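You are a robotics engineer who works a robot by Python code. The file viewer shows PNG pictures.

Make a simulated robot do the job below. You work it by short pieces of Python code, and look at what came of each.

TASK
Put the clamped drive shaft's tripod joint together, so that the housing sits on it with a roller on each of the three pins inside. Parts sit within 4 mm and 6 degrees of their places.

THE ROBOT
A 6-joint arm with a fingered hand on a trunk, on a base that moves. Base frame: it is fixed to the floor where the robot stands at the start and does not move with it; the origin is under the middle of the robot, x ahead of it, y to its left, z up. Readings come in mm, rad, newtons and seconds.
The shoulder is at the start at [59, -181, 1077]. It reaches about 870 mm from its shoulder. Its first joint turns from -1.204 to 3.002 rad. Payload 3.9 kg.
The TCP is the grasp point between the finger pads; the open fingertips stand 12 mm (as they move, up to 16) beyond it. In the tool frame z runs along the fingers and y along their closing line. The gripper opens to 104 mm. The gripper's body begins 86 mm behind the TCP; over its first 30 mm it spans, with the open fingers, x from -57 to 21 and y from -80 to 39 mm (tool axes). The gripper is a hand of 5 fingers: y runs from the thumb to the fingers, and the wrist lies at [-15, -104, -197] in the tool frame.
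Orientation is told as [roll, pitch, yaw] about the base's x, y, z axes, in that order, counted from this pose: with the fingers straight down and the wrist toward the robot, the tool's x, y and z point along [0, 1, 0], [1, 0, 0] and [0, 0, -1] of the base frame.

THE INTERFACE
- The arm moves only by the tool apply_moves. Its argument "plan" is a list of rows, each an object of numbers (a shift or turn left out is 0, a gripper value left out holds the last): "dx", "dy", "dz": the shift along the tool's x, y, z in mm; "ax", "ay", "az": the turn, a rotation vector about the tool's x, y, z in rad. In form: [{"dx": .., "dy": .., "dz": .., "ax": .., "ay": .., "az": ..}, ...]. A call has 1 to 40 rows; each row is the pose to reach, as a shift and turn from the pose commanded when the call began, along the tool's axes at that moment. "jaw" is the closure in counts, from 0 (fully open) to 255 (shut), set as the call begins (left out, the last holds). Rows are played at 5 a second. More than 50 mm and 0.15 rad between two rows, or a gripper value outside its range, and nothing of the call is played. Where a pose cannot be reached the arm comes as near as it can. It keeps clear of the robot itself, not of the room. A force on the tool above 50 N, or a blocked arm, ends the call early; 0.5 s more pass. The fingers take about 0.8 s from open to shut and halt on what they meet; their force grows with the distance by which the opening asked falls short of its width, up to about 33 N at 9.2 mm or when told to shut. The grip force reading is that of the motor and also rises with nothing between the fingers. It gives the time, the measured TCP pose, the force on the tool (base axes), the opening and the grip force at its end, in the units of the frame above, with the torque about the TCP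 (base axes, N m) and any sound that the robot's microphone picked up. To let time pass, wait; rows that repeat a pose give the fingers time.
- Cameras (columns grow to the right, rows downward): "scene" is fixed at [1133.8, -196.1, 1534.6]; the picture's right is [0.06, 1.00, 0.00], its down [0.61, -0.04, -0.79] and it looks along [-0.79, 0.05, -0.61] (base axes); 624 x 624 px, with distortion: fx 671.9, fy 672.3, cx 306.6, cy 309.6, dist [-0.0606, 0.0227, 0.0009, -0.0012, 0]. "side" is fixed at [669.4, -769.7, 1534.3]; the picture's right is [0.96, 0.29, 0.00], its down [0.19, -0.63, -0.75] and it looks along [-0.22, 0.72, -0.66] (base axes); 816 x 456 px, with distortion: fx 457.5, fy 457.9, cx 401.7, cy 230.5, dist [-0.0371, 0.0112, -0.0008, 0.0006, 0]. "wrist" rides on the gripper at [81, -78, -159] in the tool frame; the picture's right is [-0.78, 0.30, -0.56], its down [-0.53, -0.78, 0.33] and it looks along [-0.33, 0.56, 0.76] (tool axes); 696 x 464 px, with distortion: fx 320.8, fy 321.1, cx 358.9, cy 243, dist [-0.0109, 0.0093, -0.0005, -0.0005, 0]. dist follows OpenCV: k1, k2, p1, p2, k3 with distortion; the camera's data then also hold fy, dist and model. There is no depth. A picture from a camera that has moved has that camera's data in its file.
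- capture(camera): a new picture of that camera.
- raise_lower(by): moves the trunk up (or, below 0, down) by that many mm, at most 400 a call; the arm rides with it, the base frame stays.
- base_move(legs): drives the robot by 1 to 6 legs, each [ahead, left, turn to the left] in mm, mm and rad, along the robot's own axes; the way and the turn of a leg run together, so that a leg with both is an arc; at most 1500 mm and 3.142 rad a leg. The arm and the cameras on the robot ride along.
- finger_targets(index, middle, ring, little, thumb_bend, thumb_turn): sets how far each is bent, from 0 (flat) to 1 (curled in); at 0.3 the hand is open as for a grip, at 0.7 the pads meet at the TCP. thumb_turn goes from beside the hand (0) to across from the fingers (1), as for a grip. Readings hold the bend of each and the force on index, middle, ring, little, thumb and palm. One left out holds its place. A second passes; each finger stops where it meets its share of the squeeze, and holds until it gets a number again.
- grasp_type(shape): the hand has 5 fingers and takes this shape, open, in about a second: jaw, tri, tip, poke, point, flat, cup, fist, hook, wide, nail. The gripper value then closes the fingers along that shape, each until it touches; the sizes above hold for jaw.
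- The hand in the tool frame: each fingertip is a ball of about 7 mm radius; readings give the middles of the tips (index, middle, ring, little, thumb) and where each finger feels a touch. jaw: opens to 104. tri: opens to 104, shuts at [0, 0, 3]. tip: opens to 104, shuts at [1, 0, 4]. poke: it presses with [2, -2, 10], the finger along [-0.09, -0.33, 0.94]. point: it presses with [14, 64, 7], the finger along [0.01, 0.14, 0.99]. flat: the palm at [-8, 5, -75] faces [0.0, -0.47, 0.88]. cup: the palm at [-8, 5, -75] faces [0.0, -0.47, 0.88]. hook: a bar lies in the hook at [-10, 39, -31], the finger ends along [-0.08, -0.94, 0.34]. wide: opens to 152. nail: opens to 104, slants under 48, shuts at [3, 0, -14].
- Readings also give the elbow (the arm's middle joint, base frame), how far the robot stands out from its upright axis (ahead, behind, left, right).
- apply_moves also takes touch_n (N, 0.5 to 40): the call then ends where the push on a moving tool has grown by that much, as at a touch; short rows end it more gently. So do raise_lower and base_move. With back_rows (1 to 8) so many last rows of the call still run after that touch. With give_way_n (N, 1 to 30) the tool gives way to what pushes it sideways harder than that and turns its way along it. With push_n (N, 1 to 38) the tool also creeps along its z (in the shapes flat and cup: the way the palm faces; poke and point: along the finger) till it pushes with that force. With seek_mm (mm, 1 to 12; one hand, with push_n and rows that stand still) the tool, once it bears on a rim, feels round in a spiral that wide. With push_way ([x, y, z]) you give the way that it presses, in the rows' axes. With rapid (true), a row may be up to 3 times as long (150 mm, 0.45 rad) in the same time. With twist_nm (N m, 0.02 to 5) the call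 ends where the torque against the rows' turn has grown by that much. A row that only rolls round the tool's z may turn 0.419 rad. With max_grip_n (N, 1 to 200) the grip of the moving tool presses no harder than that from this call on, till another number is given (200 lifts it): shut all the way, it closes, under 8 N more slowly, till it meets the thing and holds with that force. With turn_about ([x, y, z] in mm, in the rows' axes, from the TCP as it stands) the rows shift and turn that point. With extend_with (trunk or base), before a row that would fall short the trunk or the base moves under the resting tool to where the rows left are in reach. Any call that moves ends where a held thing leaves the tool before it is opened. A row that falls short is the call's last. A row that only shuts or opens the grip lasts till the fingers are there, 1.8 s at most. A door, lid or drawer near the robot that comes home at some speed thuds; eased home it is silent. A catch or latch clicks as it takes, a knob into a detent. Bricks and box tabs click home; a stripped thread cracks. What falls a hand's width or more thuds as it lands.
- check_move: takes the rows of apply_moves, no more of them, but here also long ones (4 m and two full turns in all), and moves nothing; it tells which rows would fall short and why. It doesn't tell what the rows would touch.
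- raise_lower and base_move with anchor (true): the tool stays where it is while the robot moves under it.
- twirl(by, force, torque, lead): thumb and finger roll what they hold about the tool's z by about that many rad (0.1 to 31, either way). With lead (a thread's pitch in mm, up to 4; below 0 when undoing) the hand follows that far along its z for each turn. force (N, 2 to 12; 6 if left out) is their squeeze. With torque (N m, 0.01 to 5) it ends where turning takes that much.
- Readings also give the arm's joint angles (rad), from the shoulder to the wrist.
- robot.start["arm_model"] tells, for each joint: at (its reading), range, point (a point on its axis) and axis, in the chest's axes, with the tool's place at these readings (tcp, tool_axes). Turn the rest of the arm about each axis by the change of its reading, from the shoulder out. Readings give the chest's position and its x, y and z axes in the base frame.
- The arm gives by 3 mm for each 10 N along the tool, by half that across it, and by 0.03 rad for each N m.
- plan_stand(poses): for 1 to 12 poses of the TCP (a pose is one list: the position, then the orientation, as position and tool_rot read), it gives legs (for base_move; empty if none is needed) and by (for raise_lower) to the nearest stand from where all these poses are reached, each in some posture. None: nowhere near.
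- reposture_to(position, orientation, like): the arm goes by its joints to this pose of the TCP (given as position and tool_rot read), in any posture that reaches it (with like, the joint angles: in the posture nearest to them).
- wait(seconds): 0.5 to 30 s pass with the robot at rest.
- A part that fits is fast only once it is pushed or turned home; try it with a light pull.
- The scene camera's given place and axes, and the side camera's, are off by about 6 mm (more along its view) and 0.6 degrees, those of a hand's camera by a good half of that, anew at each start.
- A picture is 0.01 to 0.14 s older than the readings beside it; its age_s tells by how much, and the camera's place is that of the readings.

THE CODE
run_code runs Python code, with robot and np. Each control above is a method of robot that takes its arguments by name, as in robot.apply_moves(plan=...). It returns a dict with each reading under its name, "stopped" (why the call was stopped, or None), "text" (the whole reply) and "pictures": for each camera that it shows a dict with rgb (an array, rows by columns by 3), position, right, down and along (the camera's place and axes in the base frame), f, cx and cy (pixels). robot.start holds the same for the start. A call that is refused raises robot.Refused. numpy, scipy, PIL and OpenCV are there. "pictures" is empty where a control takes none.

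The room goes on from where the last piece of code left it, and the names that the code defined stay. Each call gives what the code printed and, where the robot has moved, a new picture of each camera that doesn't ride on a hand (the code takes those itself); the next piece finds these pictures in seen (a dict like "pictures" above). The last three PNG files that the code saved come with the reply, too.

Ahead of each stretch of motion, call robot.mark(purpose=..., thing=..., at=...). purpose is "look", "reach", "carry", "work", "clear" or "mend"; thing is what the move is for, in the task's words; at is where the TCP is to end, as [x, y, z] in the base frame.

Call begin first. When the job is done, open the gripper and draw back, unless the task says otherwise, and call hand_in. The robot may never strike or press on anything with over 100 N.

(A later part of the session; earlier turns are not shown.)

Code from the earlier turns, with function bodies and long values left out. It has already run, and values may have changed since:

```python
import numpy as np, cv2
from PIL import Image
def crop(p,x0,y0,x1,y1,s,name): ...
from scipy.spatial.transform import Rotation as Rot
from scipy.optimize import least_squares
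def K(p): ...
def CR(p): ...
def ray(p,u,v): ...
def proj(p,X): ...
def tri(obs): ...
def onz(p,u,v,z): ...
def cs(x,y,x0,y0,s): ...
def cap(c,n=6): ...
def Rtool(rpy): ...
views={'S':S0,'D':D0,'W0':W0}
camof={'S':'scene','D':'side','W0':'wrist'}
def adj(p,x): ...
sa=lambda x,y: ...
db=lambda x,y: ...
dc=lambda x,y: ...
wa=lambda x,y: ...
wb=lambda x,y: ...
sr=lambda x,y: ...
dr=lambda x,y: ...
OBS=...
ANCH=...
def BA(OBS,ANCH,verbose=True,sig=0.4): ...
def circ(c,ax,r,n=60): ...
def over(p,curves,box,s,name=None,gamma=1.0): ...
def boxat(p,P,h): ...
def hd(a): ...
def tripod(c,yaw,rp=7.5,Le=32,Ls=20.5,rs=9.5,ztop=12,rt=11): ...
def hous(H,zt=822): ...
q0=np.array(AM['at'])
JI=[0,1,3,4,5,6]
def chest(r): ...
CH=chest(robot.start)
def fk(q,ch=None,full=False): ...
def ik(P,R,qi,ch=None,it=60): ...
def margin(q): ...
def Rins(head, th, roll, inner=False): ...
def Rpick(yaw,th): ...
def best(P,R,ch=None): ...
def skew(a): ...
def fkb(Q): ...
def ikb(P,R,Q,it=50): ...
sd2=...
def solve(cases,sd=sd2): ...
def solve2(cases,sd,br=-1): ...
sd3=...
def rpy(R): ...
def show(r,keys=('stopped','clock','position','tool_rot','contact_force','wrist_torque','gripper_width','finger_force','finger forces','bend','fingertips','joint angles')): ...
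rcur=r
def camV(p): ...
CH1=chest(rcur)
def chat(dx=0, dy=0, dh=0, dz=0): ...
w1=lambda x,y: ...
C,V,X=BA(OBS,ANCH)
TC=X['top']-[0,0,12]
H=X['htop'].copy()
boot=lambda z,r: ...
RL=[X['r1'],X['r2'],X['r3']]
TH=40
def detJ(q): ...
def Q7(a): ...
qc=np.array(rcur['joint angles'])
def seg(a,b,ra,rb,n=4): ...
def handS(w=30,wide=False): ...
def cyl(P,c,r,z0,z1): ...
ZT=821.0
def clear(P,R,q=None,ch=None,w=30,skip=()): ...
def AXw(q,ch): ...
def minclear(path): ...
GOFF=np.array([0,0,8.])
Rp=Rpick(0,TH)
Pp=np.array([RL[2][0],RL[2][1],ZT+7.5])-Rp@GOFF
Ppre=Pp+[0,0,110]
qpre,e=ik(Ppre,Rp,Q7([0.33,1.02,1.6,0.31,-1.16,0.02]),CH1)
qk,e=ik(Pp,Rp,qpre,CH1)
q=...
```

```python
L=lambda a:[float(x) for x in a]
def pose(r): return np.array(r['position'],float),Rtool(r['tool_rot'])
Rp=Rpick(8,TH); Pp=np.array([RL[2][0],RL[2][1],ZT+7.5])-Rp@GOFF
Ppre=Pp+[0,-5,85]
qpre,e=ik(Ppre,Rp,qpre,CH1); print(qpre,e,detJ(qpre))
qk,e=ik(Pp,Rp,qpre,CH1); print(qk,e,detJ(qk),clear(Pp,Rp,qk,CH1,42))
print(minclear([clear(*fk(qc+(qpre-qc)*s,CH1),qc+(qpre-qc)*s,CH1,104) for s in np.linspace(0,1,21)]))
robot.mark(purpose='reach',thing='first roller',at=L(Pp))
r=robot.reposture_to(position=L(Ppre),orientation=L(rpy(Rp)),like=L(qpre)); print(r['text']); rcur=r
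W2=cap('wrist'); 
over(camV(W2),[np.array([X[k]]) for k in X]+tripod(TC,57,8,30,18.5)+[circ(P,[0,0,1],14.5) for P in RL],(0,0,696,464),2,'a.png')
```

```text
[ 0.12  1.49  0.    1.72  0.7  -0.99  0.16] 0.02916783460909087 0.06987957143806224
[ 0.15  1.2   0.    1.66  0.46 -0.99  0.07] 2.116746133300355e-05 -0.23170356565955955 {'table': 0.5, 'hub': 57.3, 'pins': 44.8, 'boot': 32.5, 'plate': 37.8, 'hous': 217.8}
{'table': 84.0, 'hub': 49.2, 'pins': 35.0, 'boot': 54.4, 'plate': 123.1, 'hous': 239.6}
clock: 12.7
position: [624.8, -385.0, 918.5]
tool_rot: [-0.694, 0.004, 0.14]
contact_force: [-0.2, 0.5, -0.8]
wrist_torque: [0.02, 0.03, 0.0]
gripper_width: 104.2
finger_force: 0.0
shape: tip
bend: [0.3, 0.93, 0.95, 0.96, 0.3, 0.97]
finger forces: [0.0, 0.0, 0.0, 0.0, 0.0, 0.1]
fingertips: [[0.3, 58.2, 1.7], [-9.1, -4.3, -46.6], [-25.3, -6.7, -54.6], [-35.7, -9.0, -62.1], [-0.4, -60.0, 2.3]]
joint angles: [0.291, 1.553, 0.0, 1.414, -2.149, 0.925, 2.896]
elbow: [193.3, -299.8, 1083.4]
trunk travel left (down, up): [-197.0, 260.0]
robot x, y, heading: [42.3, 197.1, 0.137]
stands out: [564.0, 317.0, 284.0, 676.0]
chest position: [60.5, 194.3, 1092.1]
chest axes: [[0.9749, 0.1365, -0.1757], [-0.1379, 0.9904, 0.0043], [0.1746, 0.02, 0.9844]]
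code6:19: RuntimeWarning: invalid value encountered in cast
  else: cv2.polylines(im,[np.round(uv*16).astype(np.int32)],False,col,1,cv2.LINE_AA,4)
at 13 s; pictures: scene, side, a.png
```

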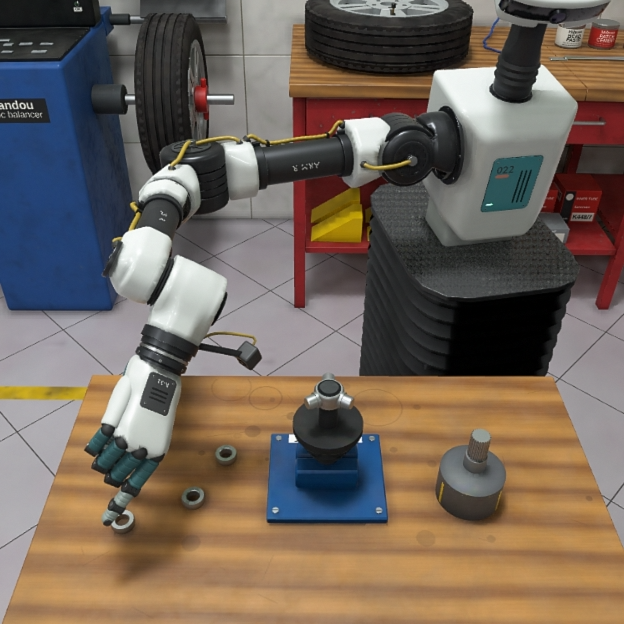

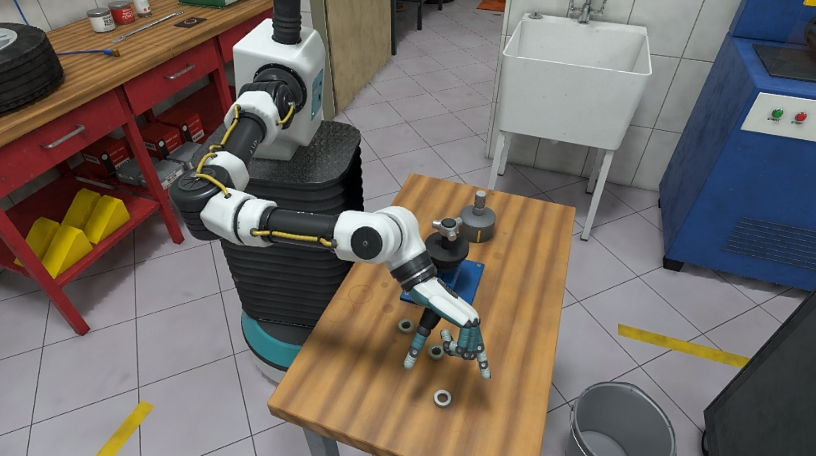

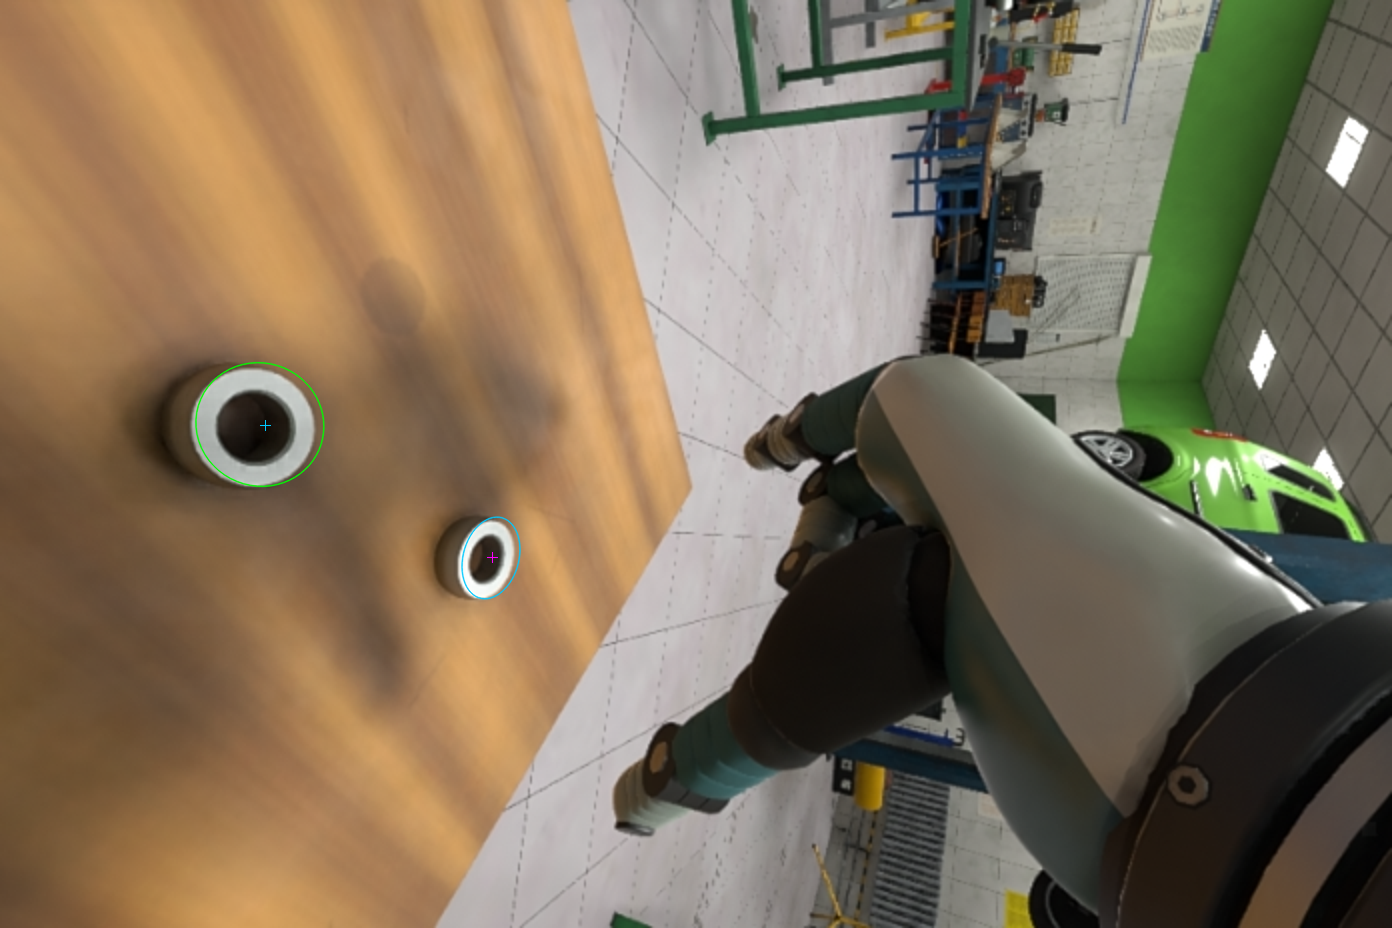

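```python
qc=np.array(rcur['joint angles']);CH1=chest(rcur);print(detJ(qc))
q=qc
for dz in (0,-30,-60,-85):
    q,e=ik(Ppre+[0,0,dz],Rp,q,CH1);print(dz,q[JI],round(e,4),round(detJ(q),3),clear(Ppre+[0,0,dz],Rp,q,CH1,42))
rng=np.random.default_rng(0)
SD=rng.uniform([-0.6,-0.2,0,0.5,-2.8,-1.9,-2.9],[1.3,1.7,0,2.3,2.8,1.9,2.9],(60,7))
def allsol(P,R,ch):
    n=len(SD);Q,e=ikb(np.tile(ch[1].T@(P-ch[0]),(n,1)),np.tile(ch[1].T@R,(n,1,1)),SD,80)
    o=[]
    for q in Q[e<1e-3]:
        if not any(np.abs(q-a).max()<0.03 for a in o): o.append(q)
    return o
for dz in (9,170):
    ch=chat(42,197,7.85,dz) if dz!=9 else CH1
    print('dz',dz)
    for nm,h,rolls in (('A',177,[-60,-30,0,30]),('B',297,[-60,-30,-15,0]),('C',57,[80,100,120])):
        for r_ in rolls:
            print('  ',nm,r_,[(q[JI].round(1).tolist(),round(float(margin(q)),2),round(float(detJ(q)),2)) for q in allsol(TC+hd(h)*35,Rins(h,TH,r_),ch)])
crop(W2,70,160,280,320,6,'a.png')
```

```text
0.12208234997843741
0 [ 0.25  1.58  1.4  -2.13  0.88  2.91] 0.0 0.088 {'table': 85.5, 'hub': 63.3, 'pins': 49.3, 'boot': 58.7, 'plate': 122.9, 'hous': 244.8}
-30 [ 0.21  1.54  1.4  -2.18  0.85  2.94] 0.0001 0.137 {'table': 55.5, 'hub': 63.3, 'pins': 49.4, 'boot': 42.9, 'plate': 93.0, 'hous': 234.3}
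-60 [ 0.21  1.47  1.4  -2.25  0.83  2.95] 0.0 0.212 {'table': 25.5, 'hub': 63.3, 'pins': 55.6, 'boot': 37.3, 'plate': 63.2, 'hous': 226.8}
-85 [ 0.21  1.41  1.38 -2.31  0.82  2.94] 0.0 0.275 {'table': 0.5, 'hub': 65.9, 'pins': 67.6, 'boot': 37.3, 'plate': 38.4, 'hous': 223.2}
dz 9
   A -60 [([0.1, 0.1, 2.2, -1.4, -1.1, 1.5], 0.33, -0.47)]
   A -30 [([0.4, 0.0, 2.3, -1.1, -1.4, 1.3], 0.2, -0.4)]
   A 0 []
   A 30 []
   B -60 [([0.5, 1.0, 1.0, -0.4, 1.5, 1.9], 0.49, 0.69), ([-0.9, 2.0, 1.3, 1.0, 1.7, 1.1], 0.3, -0.63), ([-0.9, 2.1, 0.9, -1.9, -1.9, -1.7], 0.15, 0.7)]
   B -30 [([-0.5, 1.8, 1.3, 0.5, 1.3, 1.7], 0.63, -0.53), ([0.6, 1.1, 1.0, -0.8, 1.5, 2.4], 0.5, 0.61), ([-0.6, 2.1, 1.0, -2.5, -1.5, -1.2], 0.4, 0.61), ([0.5, 1.3, 1.3, 2.6, -1.3, -0.5], 0.27, -0.53)]
   B -15 [([-0.5, 1.9, 1.2, 0.3, 1.3, 2.0], 0.66, -0.62), ([0.7, 1.1, 0.9, -1.1, 1.7, 2.7], 0.35, 0.69), ([-0.5, 2.1, 1.0, -2.6, -1.4, -1.0], 0.21, 0.66), ([0.7, 1.3, 1.3, 2.3, -1.5, -0.2], 0.54, -0.58)]
   B 0 [([-0.5, 2.0, 1.1, 0.2, 1.3, 2.2], 0.58, -0.75), ([-0.6, 2.2, 1.0, -2.8, -1.4, -0.8], 0.1, 0.76), ([0.9, 1.1, 1.3, 2.0, -1.7, 0.1], 0.28, -0.68), ([0.9, 1.0, 0.9, -1.4, 1.9, 2.8], 0.15, 0.78)]
   C 80 []
   C 100 [([0.8, 0.0, 2.0, 1.9, 2.0, 0.7], 0.01, 0.8), ([0.8, -0.1, 1.6, -1.2, -1.8, -2.1], 0.16, -1.31)]
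   C 120 [([0.7, -0.1, 2.0, 1.8, 1.7, 1.0], 0.33, 0.85), ([0.7, -0.1, 1.6, -1.4, -1.6, -1.8], 0.25, -1.3)]
dz 170
   A -60 [([-0.2, 0.1, 2.1, 1.6, 1.1, -1.4], 0.41, 0.68), ([-0.1, 0.1, 1.7, -1.7, -1.1, 2.2], 0.54, -1.11)]
   A -30 [([-0.1, 0.4, 2.3, 2.2, 1.5, -1.4], 0.23, 0.57), ([-0.1, 0.1, 1.9, -1.2, -1.2, 2.0], 0.46, -0.8)]
   A 0 [([-1.0, 2.3, 2.3, 0.4, -1.5, -2.3], 0.13, 0.45), ([-0.0, 0.2, 2.1, -0.7, -1.5, 2.0], 0.38, -0.58)]
   A 30 [([-0.2, 1.4, 2.2, -2.5, 1.3, -0.2], 0.34, 0.28), ([-0.7, 1.7, 2.3, 0.3, -1.1, -2.6], 0.18, 0.22), ([-0.7, 2.4, 2.2, -2.6, 0.8, 0.9], 0.17, -0.18), ([-0.2, 0.7, 2.3, 0.1, -1.6, 2.6], 0.21, -0.25)]
   B -60 []
   B -30 [([0.6, 0.8, 0.4, -1.1, 1.7, 2.0], 0.29, 0.54), ([0.5, 0.9, 0.8, 2.2, -1.6, -0.8], 0.45, -0.7)]
   B -15 [([0.7, 0.8, 0.5, -1.3, 1.7, 2.2], 0.32, 0.67), ([0.6, 0.9, 1.0, 2.0, -1.6, -0.5], 0.44, -0.76)]
   B 0 [([0.8, 0.8, 0.4, -1.6, 1.7, 2.4], 0.27, 0.67), ([0.7, 0.9, 1.0, 1.7, -1.7, -0.3], 0.31, -0.75)]
   C 80 [([0.6, -0.1, 1.2, -0.9, -1.9, -1.8], 0.14, -1.58)]
   C 100 [([0.5, 0.0, 1.7, 2.1, 1.8, 1.2], 0.22, 1.19), ([0.5, -0.1, 1.3, -1.1, -1.6, -1.6], 0.29, -1.61)]
   C 120 [([0.4, -0.0, 1.6, 1.8, 1.5, 1.5], 0.36, 1.26), ([0.4, -0.1, 1.2, -1.4, -1.5, -1.2], 0.29, -1.62)]
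at 13 s; pictures: a.png
```

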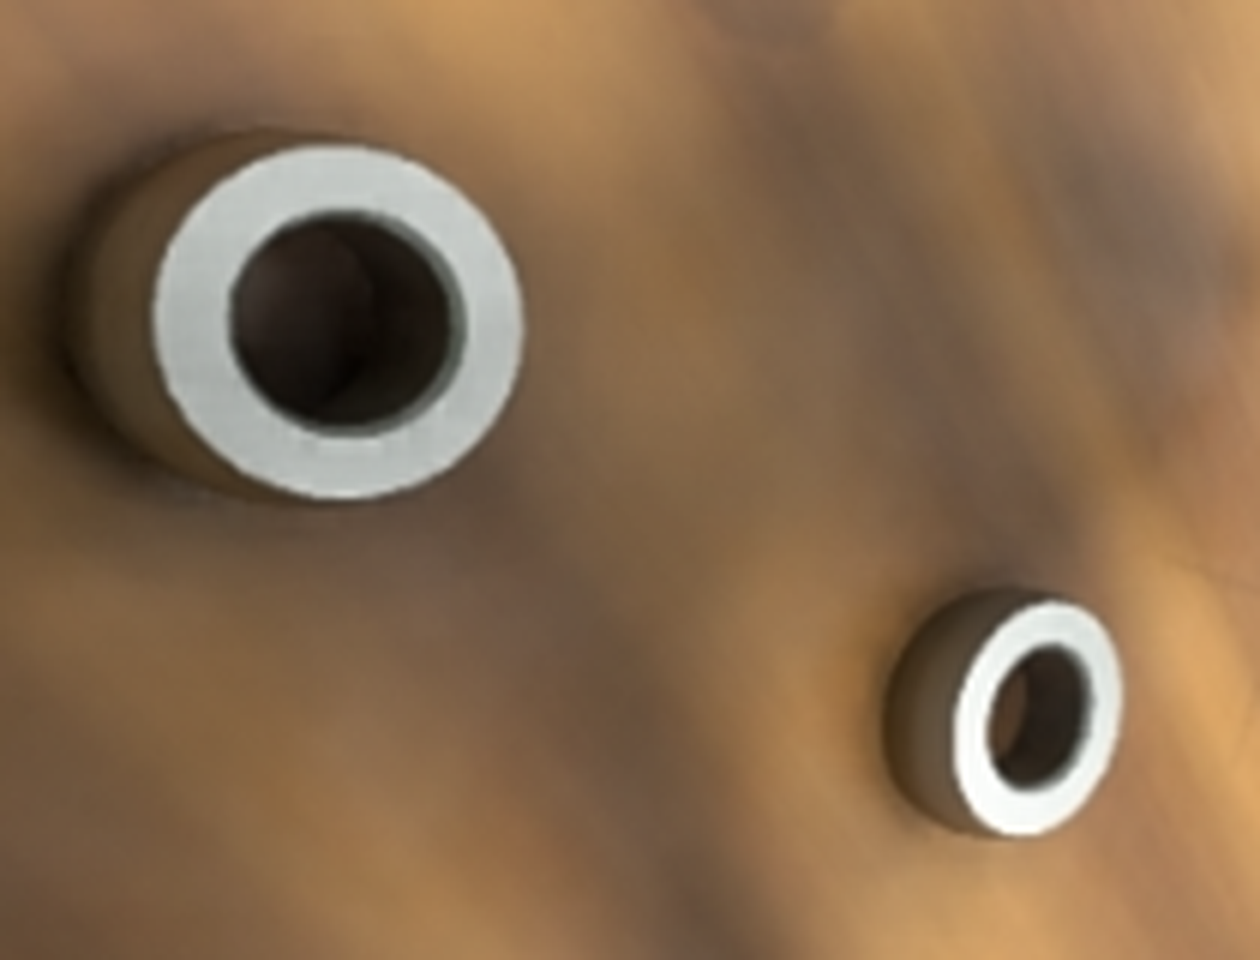

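```python
from scipy.ndimage import map_coordinates, gaussian_filter1d
def feat(p,kind='blue'):
    im=p['rgb'].astype(float)
    return {'blue':im[...,2],'gray':im.mean(2),'rb':im[...,2]-im[...,0]}[kind]
def edges(p,pts3,pol,img,rng_=3.0,ctr=None,thr=4):
    uv=proj(p,pts3); tg=np.gradient(uv,axis=0); n=np.c_[tg[:,1],-tg[:,0]]; n/=np.linalg.norm(n,axis=1,keepdims=True)+1e-9
    c=uv.mean(0) if ctr is None else ctr
    n*=np.sign(np.sum(n*(uv-c),1))[:,None]
    s=np.arange(-rng_,rng_+0.01,0.1); xy=uv[:,None]+n[:,None]*s[None,:,None]
    pr=map_coordinates(img,[xy[...,1],xy[...,0]],order=3,mode='nearest'); g=gaussian_filter1d(pr,4,axis=1,order=1,mode='nearest')*10
    g=np.abs(g) if pol==0 else g*pol
    j=g.argmax(1); gm=g.max(1); ok=(j>1)&(j<len(s)-2)&(gm>thr)
    return xy[np.arange(len(uv)),j],n,gm,ok
def backplane(p,uv,c,ax):
    nn=cv2.undistortPoints(np.array(uv,float)[:,None],K(p),np.array(p['dist'],float))[:,0]
    d=np.c_[nn,np.ones(len(nn))]@CR(p); o=np.array(p['position'])
    return o+d*(((c-o)@ax)/(d@ax))[:,None]
def fitflat(p,c,ro=14.3,ri=9.2):
    c=np.array(c,float); img=feat(p); ez=np.array([0,0,1.])
    for it,rg in enumerate((5,2.5,1.5)):
        eo,_,_,ok=edges(p,circ(c,ez,ro),-1,img,rg); ei,_,_,ok2=edges(p,circ(c,ez,ri),1,img,rg)
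        A=backplane(p,eo[ok],c,ez)[:,:2];B=backplane(p,ei[ok2],c,ez)[:,:2]
        s=least_squares(lambda x:np.r_[np.linalg.norm(A-x[:2],axis=1)-x[2],np.linalg.norm(B-x[:2],axis=1)-x[3]],[c[0],c[1],ro,ri],loss='soft_l1',f_scale=0.2)
        c[:2]=s.x[:2];ro,ri=s.x[2:]
    return c,ro,ri,np.std(s.fun)
views['W2']=W2;camof['W2']='wrist'
w=camV(W2)
for k,uv in (('r2',cs(343,323,70,160,6)),('r3',cs(1040,717,70,160,6))):
    c=onz(w,*uv,X[k][2]); f=fitflat(w,c); print(k,f,X[k]); OBS[k]['W2']=tuple(proj(w,f[0])[0])
for v in ('S','D','W0','W1'):
    for k in ('r1','r2','r3'):
        if v in OBS[k]:
            f=fitflat(V[v],X[k]); print(v,k,f[0]-X[k],np.round(f[1:],2))
OBS['c+-']={'W0':wb(897,108),'W2':(345.3,243.5)}
ANCH=[a for a in ANCH if a[0]!='W0']
C,V,X=BA(OBS,ANCH)
```

```text
r2 (array([ 590.73, -301.31,  831.75]), np.float64(13.65429250778035), np.float64(8.86569572963174), np.float64(0.054523188403818215)) [ 592.49 -301.85  831.75]
r3 (array([ 621.72, -384.64,  831.73]), np.float64(13.695640347837386), np.float64(8.667481534197343), np.float64(0.12456423059050402)) [ 623.83 -386.17  831.73]
S r1 [-0.03 -0.2   0.  ] [13.89  8.45  0.33]
S r2 [-0.11 -0.05  0.  ] [13.87  8.53  0.32]
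S r3 [-0.15 -0.25  0.  ] [13.85  8.6   0.28]
D r1 [0.09 0.01 0.  ] [13.84  8.44  0.5 ]
D r2 [ 0.14 -0.04  0.  ] [13.75  8.37  0.49]
D r3 [-0.03 -0.41  0.  ] [13.9   8.63  0.24]
W0 r1 [ 0.7 -0.2  0. ] [13.82  8.55  0.16]
W0 r2 [0.64 0.01 0.  ] [13.98  8.28  0.14]
W0 r3 [ 0.71 -0.12  0.  ] [14.01  8.38  0.2 ]
W1 r1 [ 0.35 -0.26  0.  ] [13.96  8.54  0.2 ]
W1 r2 [ 0.25 -0.06  0.  ] [13.96  8.43  0.16]
scene [-0.2  -0.54  3.68] [-0.53 -0.18  0.29]
side [-1.73  1.66 -1.52] [-0.07 -0.35 -0.28]
wrist [-0.22  0.11 -3.42] [0.36 0.24 0.18]
top [ 566.51 -131.4   988.31] [1.56 1.18 1.27] {'S': [-0.3, -0.1], 'D': [0.1, 0.0], 'W0': [-0.0, 0.0], 'W1': [-0.2, -0.2]}
s+- [ 621.46 -198.79  834.28] [1.68 1.24 1.56] {'S': [0.1, 0.0], 'D': [-0.0, -0.2], 'W0': [0.1, 0.1]}
s++ [630.03 -70.69 834.29] [1.79 1.46 1.58] {'S': [0.1, 0.0], 'D': [-0.1, -0.0], 'W1': [0.1, 0.1]}
s-- [ 503.9  -191.11  834.34] [1.58 1.2  1.54] {'S': [0.1, 0.1], 'D': [-0.0, 0.1], 'W0': [-0.1, 0.0], 'W1': [0.1, 0.1]}
s-+ [512.1  -63.51 834.26] [1.66 1.4  1.57] {'S': [-0.1, -0.0], 'W0': [-0.0, -0.2], 'W1': [0.0, 0.1]}
htop [603.56  48.91 933.34] [1.83 1.6  1.56] {'S': [-0.0, -0.1], 'D': [0.0, 0.2], 'W1': [-0.0, -0.1]}
r1 [ 523.61 -262.96  830.86] [1.56 1.14 1.47] {'S': [-0.1, 0.1], 'D': [-0.1, -0.0], 'W0': [-0.1, -0.1], 'W1': [-0.0, 0.1]}
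r2 [ 591.89 -302.49  830.84] [1.52 1.1  1.48] {'S': [-0.1, 0.1], 'D': [-0.0, -0.2], 'W0': [-0.1, -0.1], 'W1': [0.0, 0.1], 'W2': [-0.0, 0.0]}
r3 [ 623.1  -386.86  830.79] [1.57 1.17 1.45] {'S': [-0.1, 0.1], 'D': [0.1, -0.3], 'W0': [-0.0, 0.1], 'W2': [0.0, 0.0]}
k1 [ 512.39 -296.79  820.33] [1.56 1.12 1.54] {'S': [0.2, 0.3], 'D': [-0.0, 0.2], 'W0': [-0.1, 0.2], 'W1': [0.1, 0.1]}
k2 [ 415.86 -198.2   820.28] [1.75 1.32 1.57] {'S': [0.2, 0.2], 'D': [-0.3, 0.2]}
c-- [ 346.75 -476.92  820.06] [1.6  1.13 1.56] {'S': [0.2, -0.6], 'D': [-0.0, 0.2], 'W0': [0.2, -0.3]}
c-+ [392.6  242.58 820.09] [2.56 2.71 1.58] {'S': [-0.2, -0.3], 'D': [0.6, -0.3]}
c+- [ 781.72 -503.52  818.73] [2.53 1.98 1.86] {'W0': [-0.1, 0.3], 'W2': [0.2, -0.1]}
S [ 0.06 -0.95]
S [-1.05 -0.  ]
S [ 1.04 -1.95]
S [1.17 0.98]
D [ 0.55 -0.22]
D [-0.29  0.36]
at 13 s; pictures: none, as the robot has not moved
```

```python
ZT=820.2; TC=X['top']-[0,0,12];H=X['htop'].copy();RL=[X['r1'],X['r2'],X['r3']]
def rows_of(poses,base=None):
    P0_,R0_=base or pose(rcur); out=[]
    for P,R in poses:
        d=R0_.T@(P-P0_);a=Rot.from_matrix(R0_.T@R).as_rotvec()
        out.append(dict(dx=float(d[0]),dy=float(d[1]),dz=float(d[2]),ax=float(a[0]),ay=float(a[1]),az=float(a[2])))
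    return out
def resample(dense,step=35.,ast=0.11,nmin=1,ease=True):
    Ps=np.array([p for p,_ in dense]);Rs=Rot.from_matrix([r_ for _,r_ in dense])
    ds=np.maximum(np.linalg.norm(np.diff(Ps,axis=0),axis=1)/step,(Rs[:-1].inv()*Rs[1:]).magnitude()/ast)+1e-9
    s=np.r_[0,np.cumsum(ds)]; tot=s[-1]
    if ease:
        n=max(nmin,int(np.ceil(tot+1.0))); wv=np.ones(n)
        if n>=3: wv[0]=0.6;wv[-1]=0.4
    else:
        n=max(nmin,int(np.ceil(tot)));wv=np.ones(n)
    u=np.cumsum(wv)/wv.sum()*tot; u=np.minimum(u,tot)
    from scipy.spatial.transform import Slerp
    return list(zip(np.array([np.interp(u,s,Ps[:,i]) for i in range(3)]).T,Slerp(s,Rs)(u).as_matrix()))
def line(a,b,n=20):
    rv=Rot.from_matrix(a[1].T@b[1]).as_rotvec()
    return [(a[0]+(b[0]-a[0])*s,a[1]@Rot.from_rotvec(rv*s).as_matrix()) for s in np.linspace(0,1,n)]
def chk(poses):
    t=robot.check_move(plan=rows_of(poses))['text']; return t
def run(poses,quiet=False,**kw):
    global rcur
    r=robot.apply_moves(plan=rows_of(poses),**kw); rcur=r
    if not quiet: print(r['text'])
    return r
Pp=np.array([RL[2][0],RL[2][1],ZT+7.5])-Rp@GOFF
path=resample(line(pose(rcur),(Pp+[0,0,14],Rp)),step=18)
t=chk(path);print(len(path),t)
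```

```text
5 every row is in reach
fingertips at the last pose, as now bent (base frame): [[679.0, -376.0, 848.0], [614.0, -360.0, 891.0], [612.0, -368.0, 907.0], [610.0, -372.0, 919.0], [562.0, -392.0, 847.0]]
at 13 s; pictures: scene, side
```

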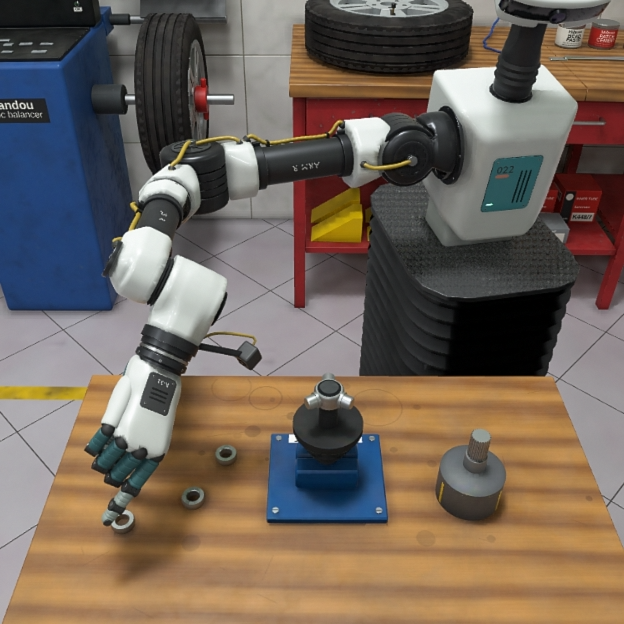

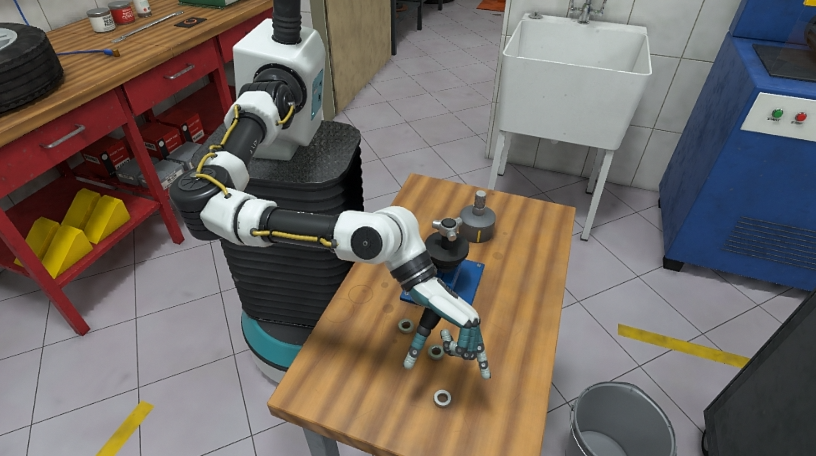

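```python
r=run(path,jaw=150)
W3=cap('wrist');S3=cap('scene',3);D3=cap('side',3)
def tipsW(r):
    P,R=pose(r); return P+np.array(r['fingertips'])@R.T
tw=tipsW(r);print(tw[[0,4]],(tw[0]+tw[4])/2,RL[2])
def ball(p,c,rad=7): return circ(c,c-p['position'],rad)
def cv_(p,r): 
    tw=tipsW(r); return [ball(p,tw[0]),ball(p,tw[4])]
w=camV(W3)
over(w,cv_(w,r)+[circ(RL[2],[0,0,1],13.75)],boxat(w,RL[2]+[0,0,10],90),6,'a.png')
ims=[]
for p,c in ((S3,'scene'),(D3,'side')):
    p=adj(p,C[c]); ims.append(over(p,cv_(p,r)+[circ(RL[2],[0,0,1],13.75)],boxat(p,RL[2]+[0,0,20],45),9,gamma=0.8))
Image.fromarray(np.hstack(ims)).save('b.png')
print(fitflat(w,RL[2]))
```

```text
clock: 14.2
position: [620.5, -383.8, 847.2]
tool_rot: [-0.698, -0.002, 0.14]
contact_force: [0.3, 0.1, -0.1]
wrist_torque: [-0.01, -0.02, -0.01]
gripper_width: 37.8
finger_force: 0.1
shape: tip
bend: [0.6, 0.94, 0.96, 0.97, 0.56, 1.0]
finger forces: [0.0, 0.1, 0.0, 0.1, 0.0, 0.0]
fingertips: [[1.4, 20.0, 2.4], [-9.0, -3.7, -47.7], [-25.7, -7.1, -55.3], [-36.4, -7.3, -62.8], [1.0, -24.1, 2.1]]
joint angles: [0.168, 1.485, 0.0, 1.422, -2.272, 0.815, 3.007]
elbow: [196.3, -297.7, 1056.4]
joints allow a turn about the tool's z of: [0.0, -1.571]
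trunk travel left (down, up): [-197.0, 260.0]
robot x, y, heading: [42.3, 197.1, 0.137]
stands out: [542.0, 317.0, 284.0, 674.0]
chest position: [60.7, 194.2, 1092.1]
chest axes: [[0.9749, 0.1365, -0.1758], [-0.1379, 0.9904, 0.0045], [0.1747, 0.0199, 0.9844]]
[[ 640.38 -381.47  844.5 ]
 [ 596.72 -387.74  844.9 ]] [ 618.55 -384.61  844.7 ] [ 623.1  -386.86  830.79]
(array([ 624.39, -387.98,  830.79]), np.float64(13.728182467593854), np.float64(8.390096733782732), np.float64(0.5932332631349201))
at 14 s; pictures: scene, side, a.png, b.png
```

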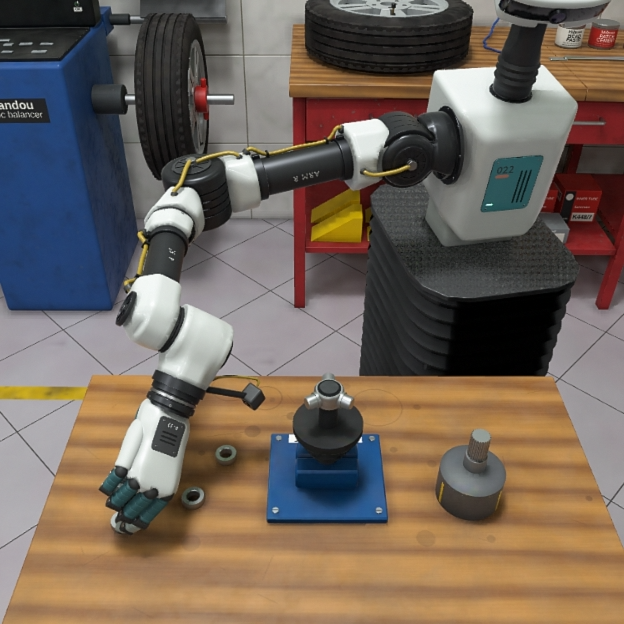

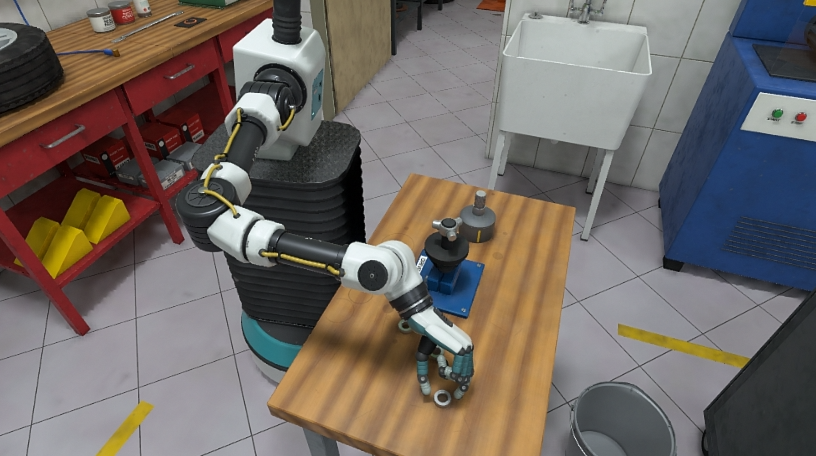

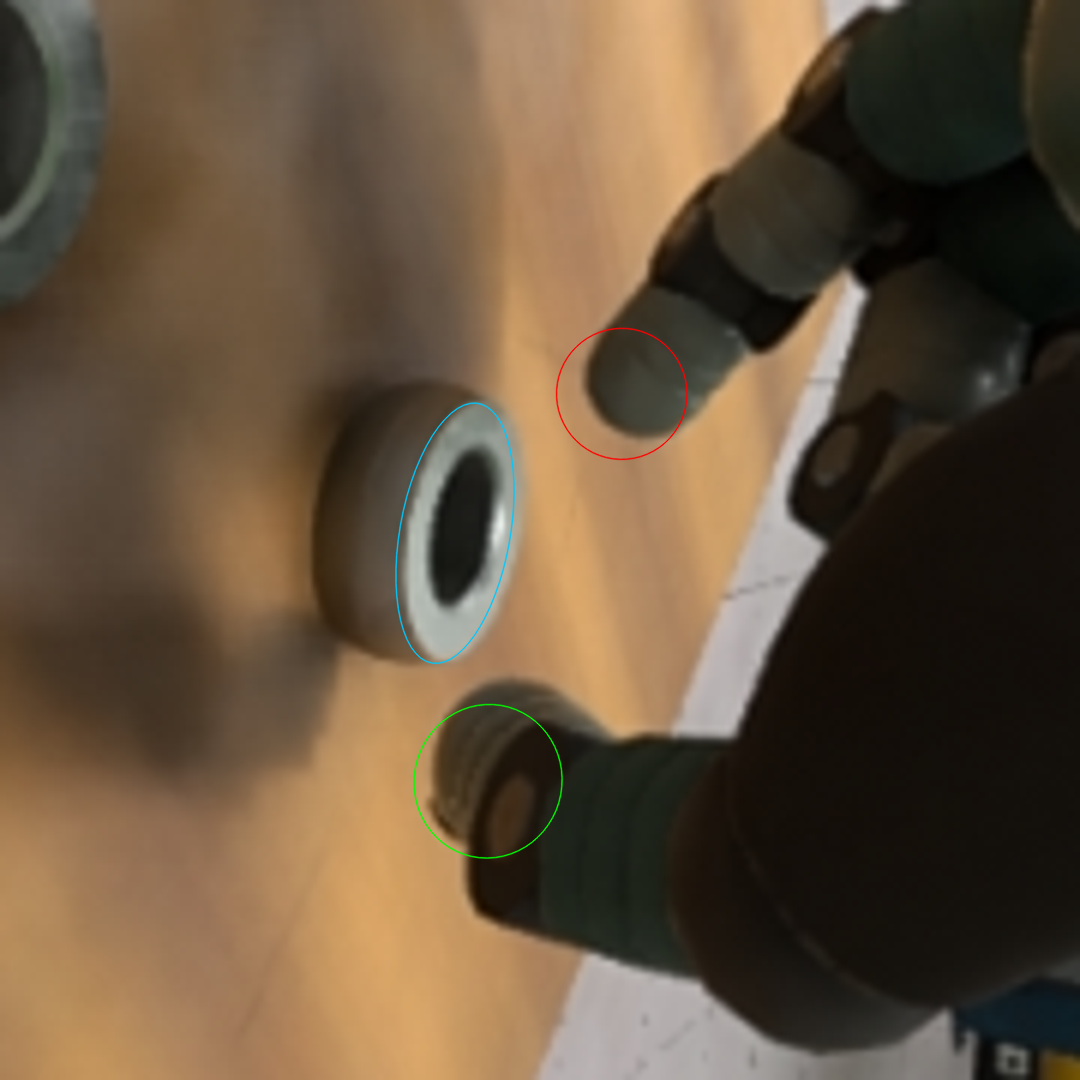

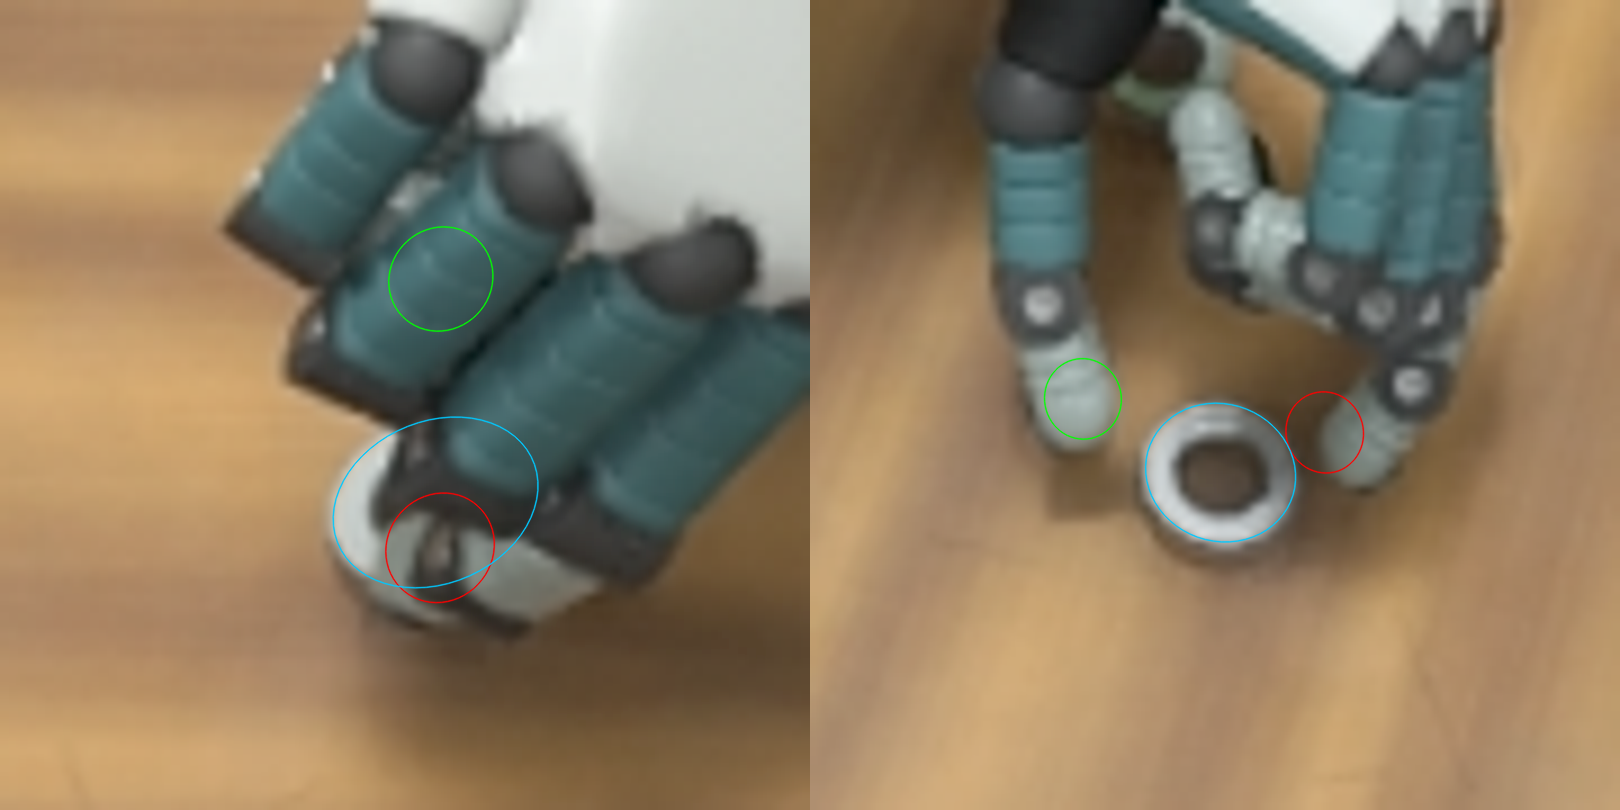

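```python
r=robot.wait(seconds=0.5);rcur=r;show(r)
tw=tipsW(r);print(tw[[0,4]],(tw[0]+tw[4])/2,RL[2])
W3=cap('wrist');S3=cap('scene',3);D3=cap('side',3)
w=camV(W3)
over(w,cv_(w,r)+[circ(RL[2],[0,0,1],13.75)],boxat(w,RL[2]+[0,0,10],90),6,'a.png')
ims=[]
for p,c in ((S3,'scene'),(D3,'side')):
    p=adj(p,C[c]); ims.append(over(p,cv_(p,r)+[circ(RL[2],[0,0,1],13.75)],boxat(p,RL[2]+[0,0,20],45),9,gamma=0.8))
Image.fromarray(np.hstack(ims)).save('b.png')
qc=np.array(r['joint angles']);CH1=chest(r)
off=fk(qc,CH1)[0]-pose(r)[0];print(off)
for y in (8,6,4,2,0):
    R=Rpick(y,TH);P=np.array([RL[2][0],RL[2][1],ZT+7.5])-R@[1,0,3]
    q,e=ik(P+off,R,qc,CH1);print(y,q[JI],round(e,4),round(detJ(q),2),clear(P,R))
```

```text
stopped None | clock 14.7 | position [620.4, -383.5, 847.2] | tool_rot [-0.698, -0.002, 0.14] | contact_force [0.4, 0.3, 0.2] | wrist_torque [0.01, 0.04, 0.01] | gripper_width 42.2 | finger_force 0.1 | finger forces [0.1, 0.1, 0.1, 0.0, 0.0, 0.0] | bend [0.54, 0.93, 0.95, 0.96, 0.55, 1.0] | fingertips [[0.1, 28.3, 3.9], [-9.3, -4.2, -47.1], [-25.2, -7.3, -55.1], [-36.2, -8.5, -62.7], [0.1, -28.7, 3.1]] | joint angles [0.168, 1.485, 0.0, 1.424, -2.272, 0.815, 3.009] | 
[[ 648.77 -381.96  844.2 ]
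 [ 592.25 -389.4   844.7 ]] [ 620.51 -385.68  844.45] [ 623.1  -386.86  830.79]
[0.65 3.08 5.63]
8 [ 0.21  1.41  1.4  -2.32  0.83  2.95] 0.0001 0.28 {'table': -2.7, 'hub': 65.9, 'pins': 68.9, 'boot': 36.4, 'plate': 35.2, 'hous': 222.1}
6 [ 0.25  1.38  1.4  -2.37  0.88  2.98] 0.0 0.33 {'table': -2.7, 'hub': 60.9, 'pins': 64.8, 'boot': 31.2, 'plate': 34.5, 'hous': 217.4}
4 [ 0.29  1.35  1.41 -2.42  0.93  3.  ] 0.0 0.38 {'table': -2.7, 'hub': 56.2, 'pins': 61.1, 'boot': 26.3, 'plate': 34.2, 'hous': 212.9}
2 [ 0.32  1.32  1.41 -2.46  0.98  3.  ] 0.0116 0.43 {'table': -2.7, 'hub': 51.9, 'pins': 57.6, 'boot': 21.7, 'plate': 34.2, 'hous': 208.6}
0 [ 0.35  1.29  1.42 -2.51  1.02  3.  ] 0.0282 0.48 {'table': -2.7, 'hub': 47.9, 'pins': 54.6, 'boot': 17.6, 'plate': 34.2, 'hous': 204.6}
at 15 s; pictures: scene, side, a.png, b.png
```

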